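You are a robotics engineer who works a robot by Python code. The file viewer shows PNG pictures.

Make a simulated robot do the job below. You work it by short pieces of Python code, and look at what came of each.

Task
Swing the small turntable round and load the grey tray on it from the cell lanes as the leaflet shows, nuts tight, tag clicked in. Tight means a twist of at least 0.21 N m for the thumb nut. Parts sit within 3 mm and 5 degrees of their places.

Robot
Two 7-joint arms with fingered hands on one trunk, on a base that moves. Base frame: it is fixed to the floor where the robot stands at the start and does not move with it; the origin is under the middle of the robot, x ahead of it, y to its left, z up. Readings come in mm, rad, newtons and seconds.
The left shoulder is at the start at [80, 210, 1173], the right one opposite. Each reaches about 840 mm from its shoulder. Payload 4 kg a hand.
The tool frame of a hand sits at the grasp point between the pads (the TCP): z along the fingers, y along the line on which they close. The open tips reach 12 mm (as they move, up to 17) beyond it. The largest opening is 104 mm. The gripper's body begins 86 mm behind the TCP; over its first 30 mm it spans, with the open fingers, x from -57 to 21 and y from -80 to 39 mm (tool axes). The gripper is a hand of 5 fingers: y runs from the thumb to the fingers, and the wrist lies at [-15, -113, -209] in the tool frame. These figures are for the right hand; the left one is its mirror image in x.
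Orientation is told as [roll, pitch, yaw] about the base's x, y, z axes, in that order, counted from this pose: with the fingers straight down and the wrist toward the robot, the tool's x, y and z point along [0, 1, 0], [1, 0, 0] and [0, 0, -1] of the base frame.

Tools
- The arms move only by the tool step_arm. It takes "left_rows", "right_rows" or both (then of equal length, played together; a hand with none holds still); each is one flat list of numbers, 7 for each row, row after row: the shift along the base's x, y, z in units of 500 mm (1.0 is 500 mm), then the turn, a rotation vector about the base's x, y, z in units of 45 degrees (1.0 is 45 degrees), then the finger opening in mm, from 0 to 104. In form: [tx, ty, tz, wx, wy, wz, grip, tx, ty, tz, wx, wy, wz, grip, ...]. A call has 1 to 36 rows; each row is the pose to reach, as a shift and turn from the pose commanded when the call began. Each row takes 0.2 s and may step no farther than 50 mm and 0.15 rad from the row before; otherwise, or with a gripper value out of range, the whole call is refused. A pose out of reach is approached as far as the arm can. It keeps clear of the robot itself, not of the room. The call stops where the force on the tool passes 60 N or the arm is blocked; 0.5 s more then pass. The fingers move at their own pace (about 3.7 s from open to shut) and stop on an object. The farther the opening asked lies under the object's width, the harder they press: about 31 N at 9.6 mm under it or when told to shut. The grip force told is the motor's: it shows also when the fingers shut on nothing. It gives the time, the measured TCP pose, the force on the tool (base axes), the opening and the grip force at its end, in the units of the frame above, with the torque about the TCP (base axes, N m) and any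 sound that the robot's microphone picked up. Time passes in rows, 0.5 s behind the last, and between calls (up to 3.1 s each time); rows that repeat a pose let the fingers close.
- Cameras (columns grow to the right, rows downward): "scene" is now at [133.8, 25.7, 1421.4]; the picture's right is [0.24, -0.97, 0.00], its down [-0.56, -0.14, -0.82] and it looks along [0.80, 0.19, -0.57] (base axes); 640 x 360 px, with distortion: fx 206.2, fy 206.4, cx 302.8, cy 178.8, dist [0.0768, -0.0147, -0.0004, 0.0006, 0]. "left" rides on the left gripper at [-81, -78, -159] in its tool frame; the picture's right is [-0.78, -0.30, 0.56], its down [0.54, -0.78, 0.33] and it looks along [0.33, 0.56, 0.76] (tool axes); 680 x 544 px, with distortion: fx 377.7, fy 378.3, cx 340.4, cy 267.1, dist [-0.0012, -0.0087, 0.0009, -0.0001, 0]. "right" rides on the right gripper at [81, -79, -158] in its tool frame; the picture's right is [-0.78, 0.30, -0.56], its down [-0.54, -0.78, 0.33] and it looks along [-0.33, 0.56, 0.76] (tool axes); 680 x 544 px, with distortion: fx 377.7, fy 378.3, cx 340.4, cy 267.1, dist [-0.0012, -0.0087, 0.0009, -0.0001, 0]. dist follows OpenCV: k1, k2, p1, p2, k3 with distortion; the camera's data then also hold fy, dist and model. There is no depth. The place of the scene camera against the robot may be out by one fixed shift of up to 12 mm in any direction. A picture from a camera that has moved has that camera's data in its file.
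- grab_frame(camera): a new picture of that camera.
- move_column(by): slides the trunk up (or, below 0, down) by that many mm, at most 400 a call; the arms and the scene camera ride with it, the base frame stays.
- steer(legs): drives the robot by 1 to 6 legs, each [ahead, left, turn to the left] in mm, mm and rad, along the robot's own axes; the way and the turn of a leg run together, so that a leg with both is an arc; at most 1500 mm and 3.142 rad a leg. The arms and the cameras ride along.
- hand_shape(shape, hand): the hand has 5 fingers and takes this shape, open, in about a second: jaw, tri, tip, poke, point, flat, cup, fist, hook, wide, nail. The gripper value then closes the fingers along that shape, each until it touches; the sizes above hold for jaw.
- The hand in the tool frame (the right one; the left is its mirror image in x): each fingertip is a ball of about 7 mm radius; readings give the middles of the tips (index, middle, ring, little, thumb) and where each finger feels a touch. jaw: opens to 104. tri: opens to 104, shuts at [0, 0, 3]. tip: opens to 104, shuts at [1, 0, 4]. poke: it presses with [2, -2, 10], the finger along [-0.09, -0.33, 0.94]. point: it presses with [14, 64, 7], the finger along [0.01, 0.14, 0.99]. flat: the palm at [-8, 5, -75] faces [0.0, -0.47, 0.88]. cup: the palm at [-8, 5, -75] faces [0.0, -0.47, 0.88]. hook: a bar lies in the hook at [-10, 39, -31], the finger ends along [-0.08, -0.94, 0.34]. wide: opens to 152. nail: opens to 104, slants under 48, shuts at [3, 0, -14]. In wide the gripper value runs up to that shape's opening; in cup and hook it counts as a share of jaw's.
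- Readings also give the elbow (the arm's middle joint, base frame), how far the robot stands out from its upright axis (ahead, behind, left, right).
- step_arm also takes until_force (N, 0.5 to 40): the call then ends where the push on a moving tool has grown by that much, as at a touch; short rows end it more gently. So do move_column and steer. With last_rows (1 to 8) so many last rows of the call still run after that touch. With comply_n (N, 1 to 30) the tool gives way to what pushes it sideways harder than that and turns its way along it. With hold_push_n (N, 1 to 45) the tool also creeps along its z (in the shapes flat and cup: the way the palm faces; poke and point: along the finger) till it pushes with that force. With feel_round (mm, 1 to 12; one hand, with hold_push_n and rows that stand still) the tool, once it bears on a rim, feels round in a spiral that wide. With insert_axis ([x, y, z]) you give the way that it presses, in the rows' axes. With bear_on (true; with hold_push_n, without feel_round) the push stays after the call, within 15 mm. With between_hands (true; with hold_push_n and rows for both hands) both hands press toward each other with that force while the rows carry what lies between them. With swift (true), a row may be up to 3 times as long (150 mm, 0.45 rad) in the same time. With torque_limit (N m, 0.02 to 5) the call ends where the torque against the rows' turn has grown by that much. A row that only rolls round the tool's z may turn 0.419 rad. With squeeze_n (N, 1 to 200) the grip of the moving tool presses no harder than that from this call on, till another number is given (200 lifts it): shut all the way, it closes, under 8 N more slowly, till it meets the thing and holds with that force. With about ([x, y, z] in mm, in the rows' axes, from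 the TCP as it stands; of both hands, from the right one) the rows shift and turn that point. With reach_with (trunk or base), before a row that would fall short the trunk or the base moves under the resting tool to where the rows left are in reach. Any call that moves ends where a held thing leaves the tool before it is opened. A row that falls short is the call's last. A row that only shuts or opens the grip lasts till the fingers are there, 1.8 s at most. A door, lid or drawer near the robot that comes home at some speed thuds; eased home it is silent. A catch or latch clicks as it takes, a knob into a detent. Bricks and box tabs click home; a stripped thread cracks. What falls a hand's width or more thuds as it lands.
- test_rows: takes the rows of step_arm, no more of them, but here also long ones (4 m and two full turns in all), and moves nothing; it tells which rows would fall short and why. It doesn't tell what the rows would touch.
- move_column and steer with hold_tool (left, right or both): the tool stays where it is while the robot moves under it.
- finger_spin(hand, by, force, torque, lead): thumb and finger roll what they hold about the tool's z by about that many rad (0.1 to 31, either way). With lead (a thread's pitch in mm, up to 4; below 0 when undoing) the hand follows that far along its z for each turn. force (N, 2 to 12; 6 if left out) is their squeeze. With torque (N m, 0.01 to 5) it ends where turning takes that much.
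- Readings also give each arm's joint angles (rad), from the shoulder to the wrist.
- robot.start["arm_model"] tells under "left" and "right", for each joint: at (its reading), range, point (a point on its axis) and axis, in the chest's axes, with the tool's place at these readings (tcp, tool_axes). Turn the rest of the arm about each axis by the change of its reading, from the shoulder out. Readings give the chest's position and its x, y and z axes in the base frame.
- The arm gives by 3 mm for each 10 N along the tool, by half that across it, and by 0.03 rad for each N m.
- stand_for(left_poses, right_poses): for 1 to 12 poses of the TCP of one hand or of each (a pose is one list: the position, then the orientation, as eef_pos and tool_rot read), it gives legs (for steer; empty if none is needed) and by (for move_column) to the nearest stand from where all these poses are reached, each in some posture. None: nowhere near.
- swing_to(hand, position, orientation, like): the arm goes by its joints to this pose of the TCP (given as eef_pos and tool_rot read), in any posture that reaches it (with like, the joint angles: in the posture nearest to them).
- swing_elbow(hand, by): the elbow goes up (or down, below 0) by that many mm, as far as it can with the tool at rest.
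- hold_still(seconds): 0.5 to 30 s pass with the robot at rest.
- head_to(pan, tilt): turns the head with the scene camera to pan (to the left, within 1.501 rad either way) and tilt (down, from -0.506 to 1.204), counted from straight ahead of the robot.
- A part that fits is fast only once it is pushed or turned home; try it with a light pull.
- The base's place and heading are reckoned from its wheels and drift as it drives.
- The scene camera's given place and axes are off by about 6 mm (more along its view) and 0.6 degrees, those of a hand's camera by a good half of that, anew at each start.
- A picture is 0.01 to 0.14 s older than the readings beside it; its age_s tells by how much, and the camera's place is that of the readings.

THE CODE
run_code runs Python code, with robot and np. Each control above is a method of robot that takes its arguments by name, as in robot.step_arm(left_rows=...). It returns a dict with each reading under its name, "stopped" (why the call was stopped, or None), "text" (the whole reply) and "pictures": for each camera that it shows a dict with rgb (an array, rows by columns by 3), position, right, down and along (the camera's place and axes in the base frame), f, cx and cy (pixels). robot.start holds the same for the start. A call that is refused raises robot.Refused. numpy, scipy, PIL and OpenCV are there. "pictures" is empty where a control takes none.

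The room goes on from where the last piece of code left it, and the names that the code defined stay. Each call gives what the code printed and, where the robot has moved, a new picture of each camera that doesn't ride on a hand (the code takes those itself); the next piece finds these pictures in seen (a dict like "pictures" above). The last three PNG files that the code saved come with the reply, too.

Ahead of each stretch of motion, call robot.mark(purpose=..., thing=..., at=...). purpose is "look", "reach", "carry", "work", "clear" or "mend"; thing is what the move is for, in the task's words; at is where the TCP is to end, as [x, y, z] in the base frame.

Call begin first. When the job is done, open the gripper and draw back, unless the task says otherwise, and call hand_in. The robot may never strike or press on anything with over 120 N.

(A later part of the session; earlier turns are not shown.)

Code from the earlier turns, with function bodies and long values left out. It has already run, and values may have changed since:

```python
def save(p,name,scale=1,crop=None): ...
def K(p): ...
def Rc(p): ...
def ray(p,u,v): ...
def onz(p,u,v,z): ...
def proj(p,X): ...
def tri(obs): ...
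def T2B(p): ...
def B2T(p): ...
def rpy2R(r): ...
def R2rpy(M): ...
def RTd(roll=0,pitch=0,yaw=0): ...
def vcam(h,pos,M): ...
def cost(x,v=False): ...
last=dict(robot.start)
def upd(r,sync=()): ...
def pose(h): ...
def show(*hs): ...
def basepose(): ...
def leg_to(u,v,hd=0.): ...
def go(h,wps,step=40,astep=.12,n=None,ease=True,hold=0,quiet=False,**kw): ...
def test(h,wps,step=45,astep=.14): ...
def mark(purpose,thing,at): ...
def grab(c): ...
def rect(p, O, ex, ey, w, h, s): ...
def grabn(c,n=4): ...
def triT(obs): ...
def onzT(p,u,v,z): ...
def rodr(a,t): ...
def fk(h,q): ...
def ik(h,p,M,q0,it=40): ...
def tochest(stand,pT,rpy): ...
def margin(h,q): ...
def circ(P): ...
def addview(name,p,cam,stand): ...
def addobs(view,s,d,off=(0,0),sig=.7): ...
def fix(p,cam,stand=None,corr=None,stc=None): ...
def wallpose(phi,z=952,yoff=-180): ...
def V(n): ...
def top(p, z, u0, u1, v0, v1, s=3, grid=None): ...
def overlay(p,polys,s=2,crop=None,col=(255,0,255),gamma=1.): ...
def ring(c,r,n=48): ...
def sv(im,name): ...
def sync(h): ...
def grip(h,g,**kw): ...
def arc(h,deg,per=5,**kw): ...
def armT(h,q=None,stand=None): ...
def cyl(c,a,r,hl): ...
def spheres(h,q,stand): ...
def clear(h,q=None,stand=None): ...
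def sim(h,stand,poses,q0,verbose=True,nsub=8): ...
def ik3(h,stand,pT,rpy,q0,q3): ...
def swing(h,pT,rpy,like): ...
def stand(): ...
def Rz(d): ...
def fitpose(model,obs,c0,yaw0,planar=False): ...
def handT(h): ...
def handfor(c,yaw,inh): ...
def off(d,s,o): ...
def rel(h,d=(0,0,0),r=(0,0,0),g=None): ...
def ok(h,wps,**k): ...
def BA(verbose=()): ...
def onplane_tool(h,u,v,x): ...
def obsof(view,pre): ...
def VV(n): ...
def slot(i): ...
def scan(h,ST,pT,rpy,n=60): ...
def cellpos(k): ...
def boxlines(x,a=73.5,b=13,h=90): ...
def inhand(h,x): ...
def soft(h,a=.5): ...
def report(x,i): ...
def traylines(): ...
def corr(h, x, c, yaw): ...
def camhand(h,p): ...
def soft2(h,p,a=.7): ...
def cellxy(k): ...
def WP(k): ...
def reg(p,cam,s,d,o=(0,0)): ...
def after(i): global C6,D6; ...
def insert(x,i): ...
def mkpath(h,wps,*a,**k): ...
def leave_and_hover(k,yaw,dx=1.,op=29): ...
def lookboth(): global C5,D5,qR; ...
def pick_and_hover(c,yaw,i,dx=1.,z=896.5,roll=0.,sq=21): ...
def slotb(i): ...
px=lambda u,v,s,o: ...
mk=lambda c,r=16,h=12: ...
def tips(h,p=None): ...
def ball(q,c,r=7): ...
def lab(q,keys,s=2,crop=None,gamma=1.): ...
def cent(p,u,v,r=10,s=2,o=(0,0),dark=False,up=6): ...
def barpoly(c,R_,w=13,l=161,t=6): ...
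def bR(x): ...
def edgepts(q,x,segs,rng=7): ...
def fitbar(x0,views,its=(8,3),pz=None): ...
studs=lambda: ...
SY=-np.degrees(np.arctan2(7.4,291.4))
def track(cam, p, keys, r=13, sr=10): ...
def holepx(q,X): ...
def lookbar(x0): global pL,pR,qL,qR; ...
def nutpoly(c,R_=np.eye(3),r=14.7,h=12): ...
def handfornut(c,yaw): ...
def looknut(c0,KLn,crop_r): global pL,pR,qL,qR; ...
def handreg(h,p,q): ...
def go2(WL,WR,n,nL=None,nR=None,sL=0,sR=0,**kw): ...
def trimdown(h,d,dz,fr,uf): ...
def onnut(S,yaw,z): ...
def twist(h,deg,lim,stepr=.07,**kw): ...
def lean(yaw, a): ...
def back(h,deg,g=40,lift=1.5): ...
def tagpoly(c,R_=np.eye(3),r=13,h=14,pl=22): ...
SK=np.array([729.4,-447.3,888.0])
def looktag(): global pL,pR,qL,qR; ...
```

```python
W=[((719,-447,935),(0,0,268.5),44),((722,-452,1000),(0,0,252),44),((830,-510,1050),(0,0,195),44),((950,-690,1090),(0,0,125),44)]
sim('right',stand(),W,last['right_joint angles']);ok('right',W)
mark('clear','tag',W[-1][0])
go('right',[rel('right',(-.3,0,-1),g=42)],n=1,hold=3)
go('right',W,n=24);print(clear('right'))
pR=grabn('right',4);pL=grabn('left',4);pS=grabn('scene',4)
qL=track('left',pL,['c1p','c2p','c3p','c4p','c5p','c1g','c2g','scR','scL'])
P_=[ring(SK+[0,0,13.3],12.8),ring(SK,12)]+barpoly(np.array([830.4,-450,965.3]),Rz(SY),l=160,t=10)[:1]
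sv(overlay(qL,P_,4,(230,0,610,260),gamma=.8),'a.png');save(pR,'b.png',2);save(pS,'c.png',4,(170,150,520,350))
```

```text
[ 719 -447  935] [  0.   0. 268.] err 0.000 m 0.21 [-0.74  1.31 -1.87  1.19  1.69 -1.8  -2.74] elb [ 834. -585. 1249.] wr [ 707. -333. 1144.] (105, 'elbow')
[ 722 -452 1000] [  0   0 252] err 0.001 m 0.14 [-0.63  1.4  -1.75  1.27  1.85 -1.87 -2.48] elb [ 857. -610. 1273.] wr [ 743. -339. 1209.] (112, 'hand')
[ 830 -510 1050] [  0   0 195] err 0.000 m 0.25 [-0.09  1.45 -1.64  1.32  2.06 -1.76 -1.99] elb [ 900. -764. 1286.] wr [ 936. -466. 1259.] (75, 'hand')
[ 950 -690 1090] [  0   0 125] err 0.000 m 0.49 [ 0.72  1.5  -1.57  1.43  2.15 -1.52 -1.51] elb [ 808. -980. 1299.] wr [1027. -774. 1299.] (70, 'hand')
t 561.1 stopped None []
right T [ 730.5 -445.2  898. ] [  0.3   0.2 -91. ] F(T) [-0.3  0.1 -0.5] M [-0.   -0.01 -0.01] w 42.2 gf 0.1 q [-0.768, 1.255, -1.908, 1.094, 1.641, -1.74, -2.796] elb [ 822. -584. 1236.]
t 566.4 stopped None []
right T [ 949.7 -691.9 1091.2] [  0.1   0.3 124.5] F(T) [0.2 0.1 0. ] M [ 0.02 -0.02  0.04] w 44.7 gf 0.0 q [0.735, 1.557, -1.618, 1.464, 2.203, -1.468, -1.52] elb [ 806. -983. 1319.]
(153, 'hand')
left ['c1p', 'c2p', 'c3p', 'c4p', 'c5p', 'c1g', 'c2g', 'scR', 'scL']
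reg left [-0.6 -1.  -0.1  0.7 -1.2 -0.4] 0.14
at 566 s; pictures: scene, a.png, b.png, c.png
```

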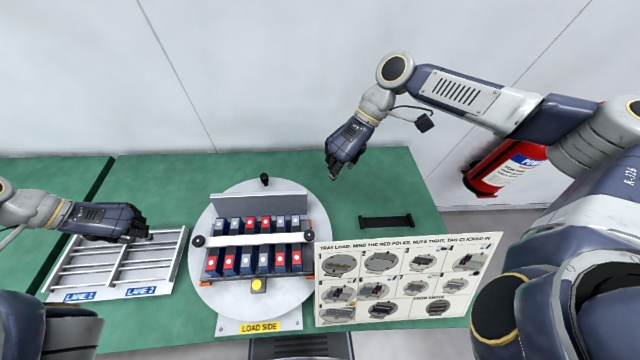

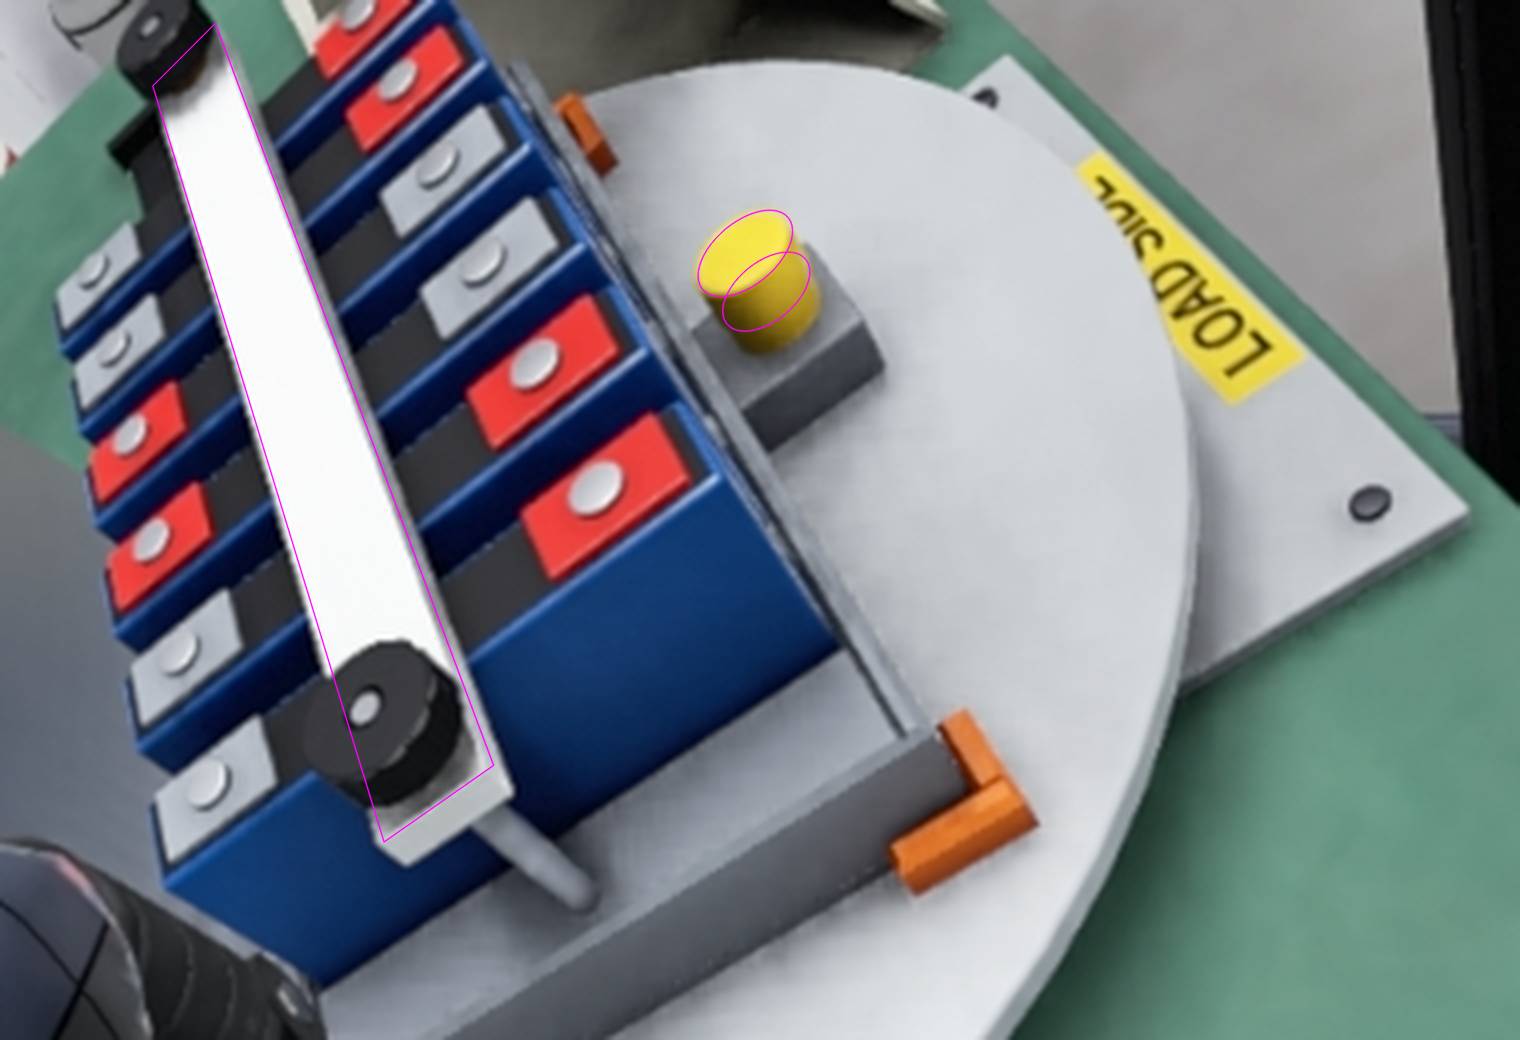

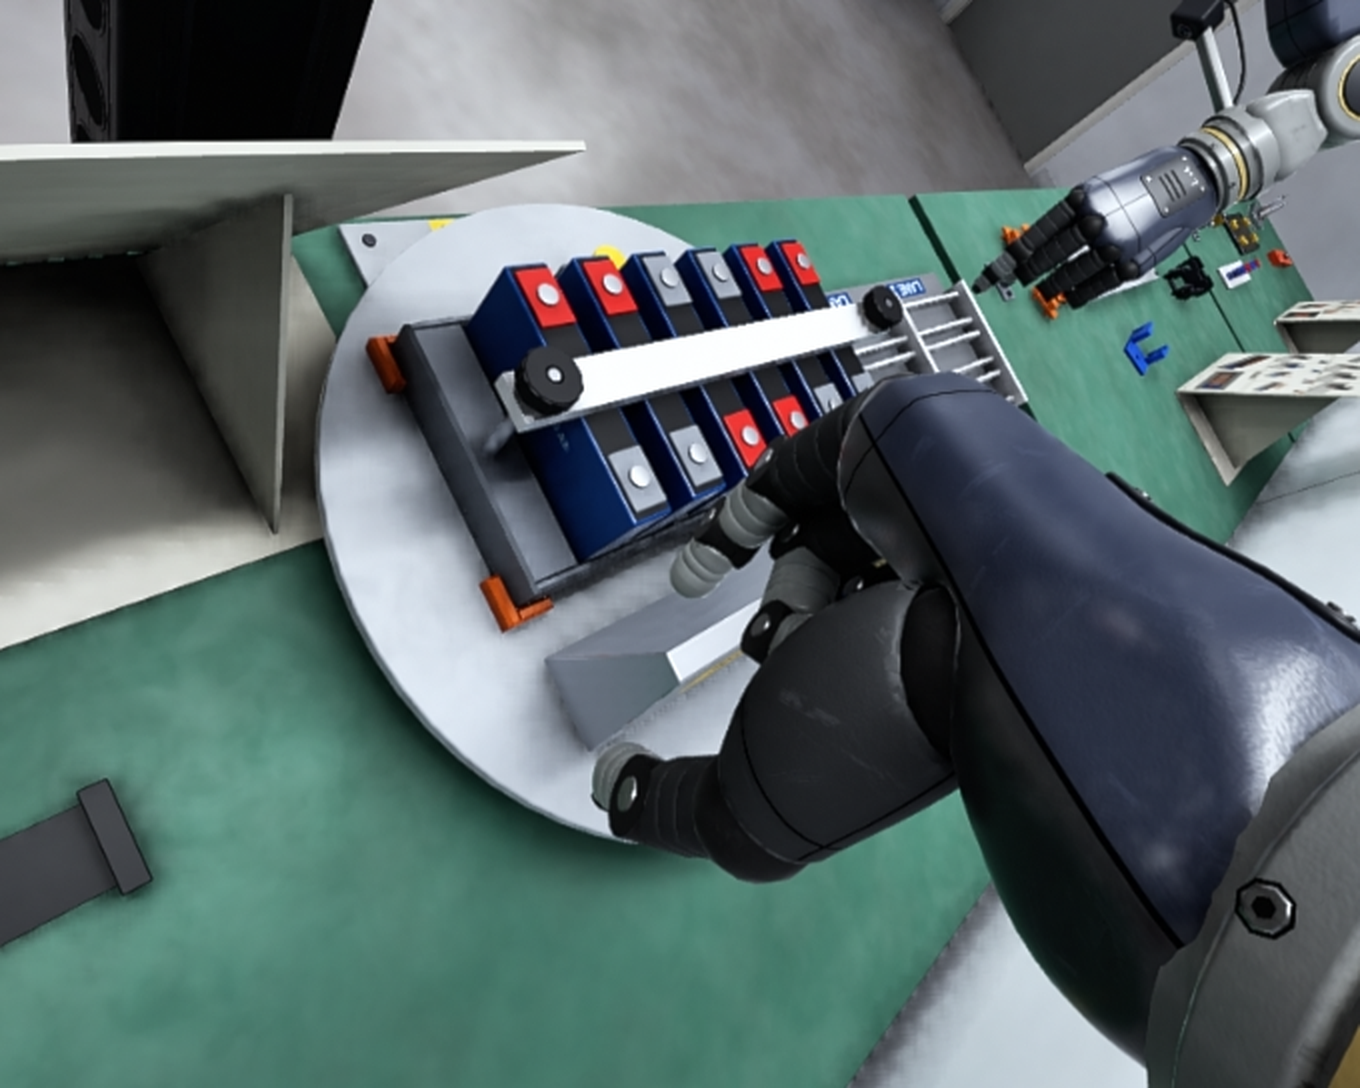

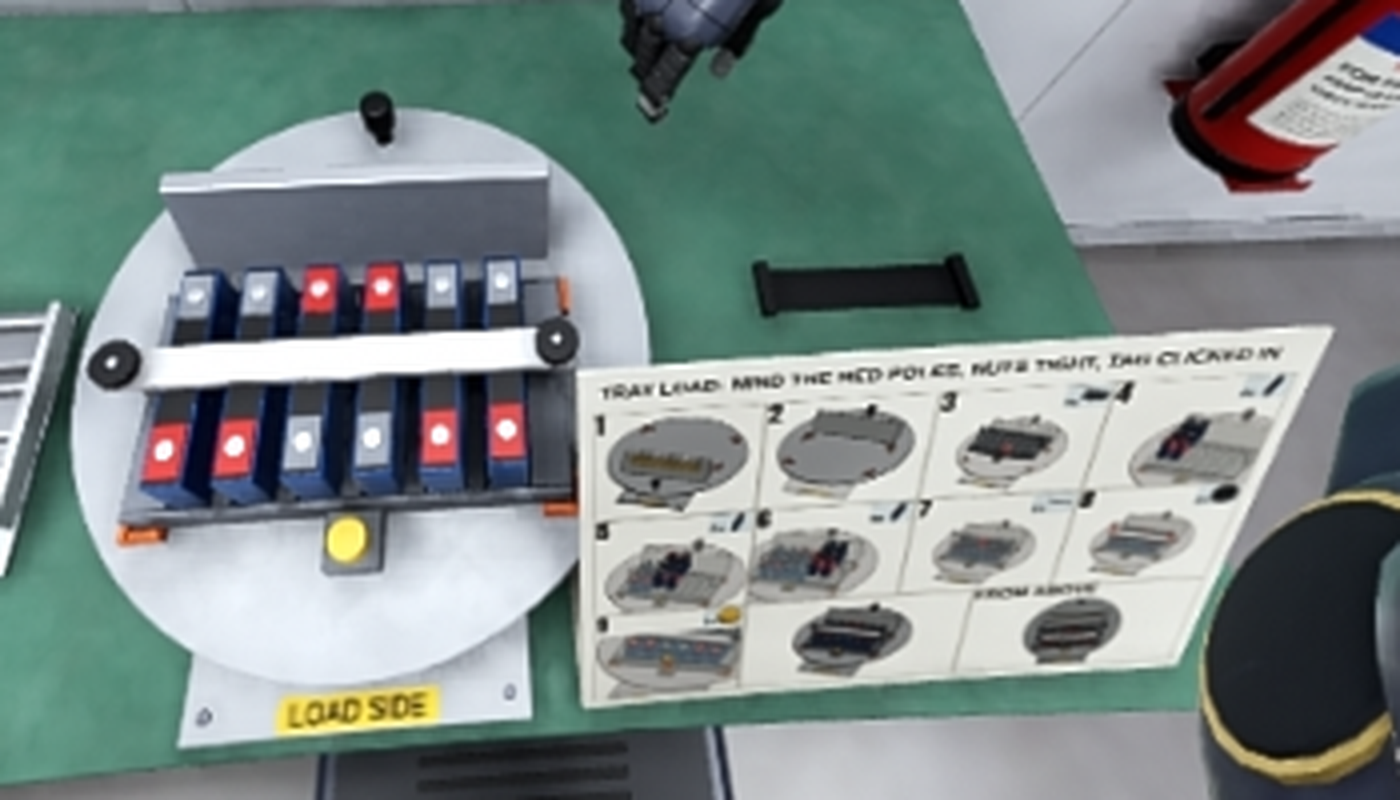

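```python
W=[((880,-105,1055),(0,0,-88),44)];ok('left',W);mark('clear','tray',W[0][0]);go('left',W,n=5)
```

```text
t 567.7 stopped None []
left T [ 879.7 -105.2 1055.3] [  0.2  -0.2 -88.1] F(T) [ 0.5 -0.7  0.1] M [-0.01  0.   -0.04] w 43.0 gf 0.1 q [1.58, 1.592, -1.798, 1.314, 2.283, -1.525, -1.876] elb [ 602.  -46. 1330.]
at 568 s; pictures: scene
```

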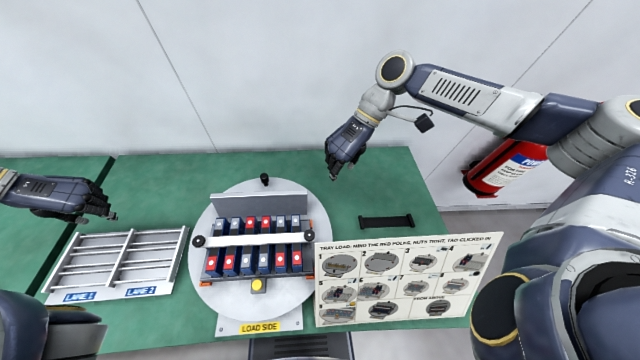

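Request:
hand_in()

```text
Handed in.
```

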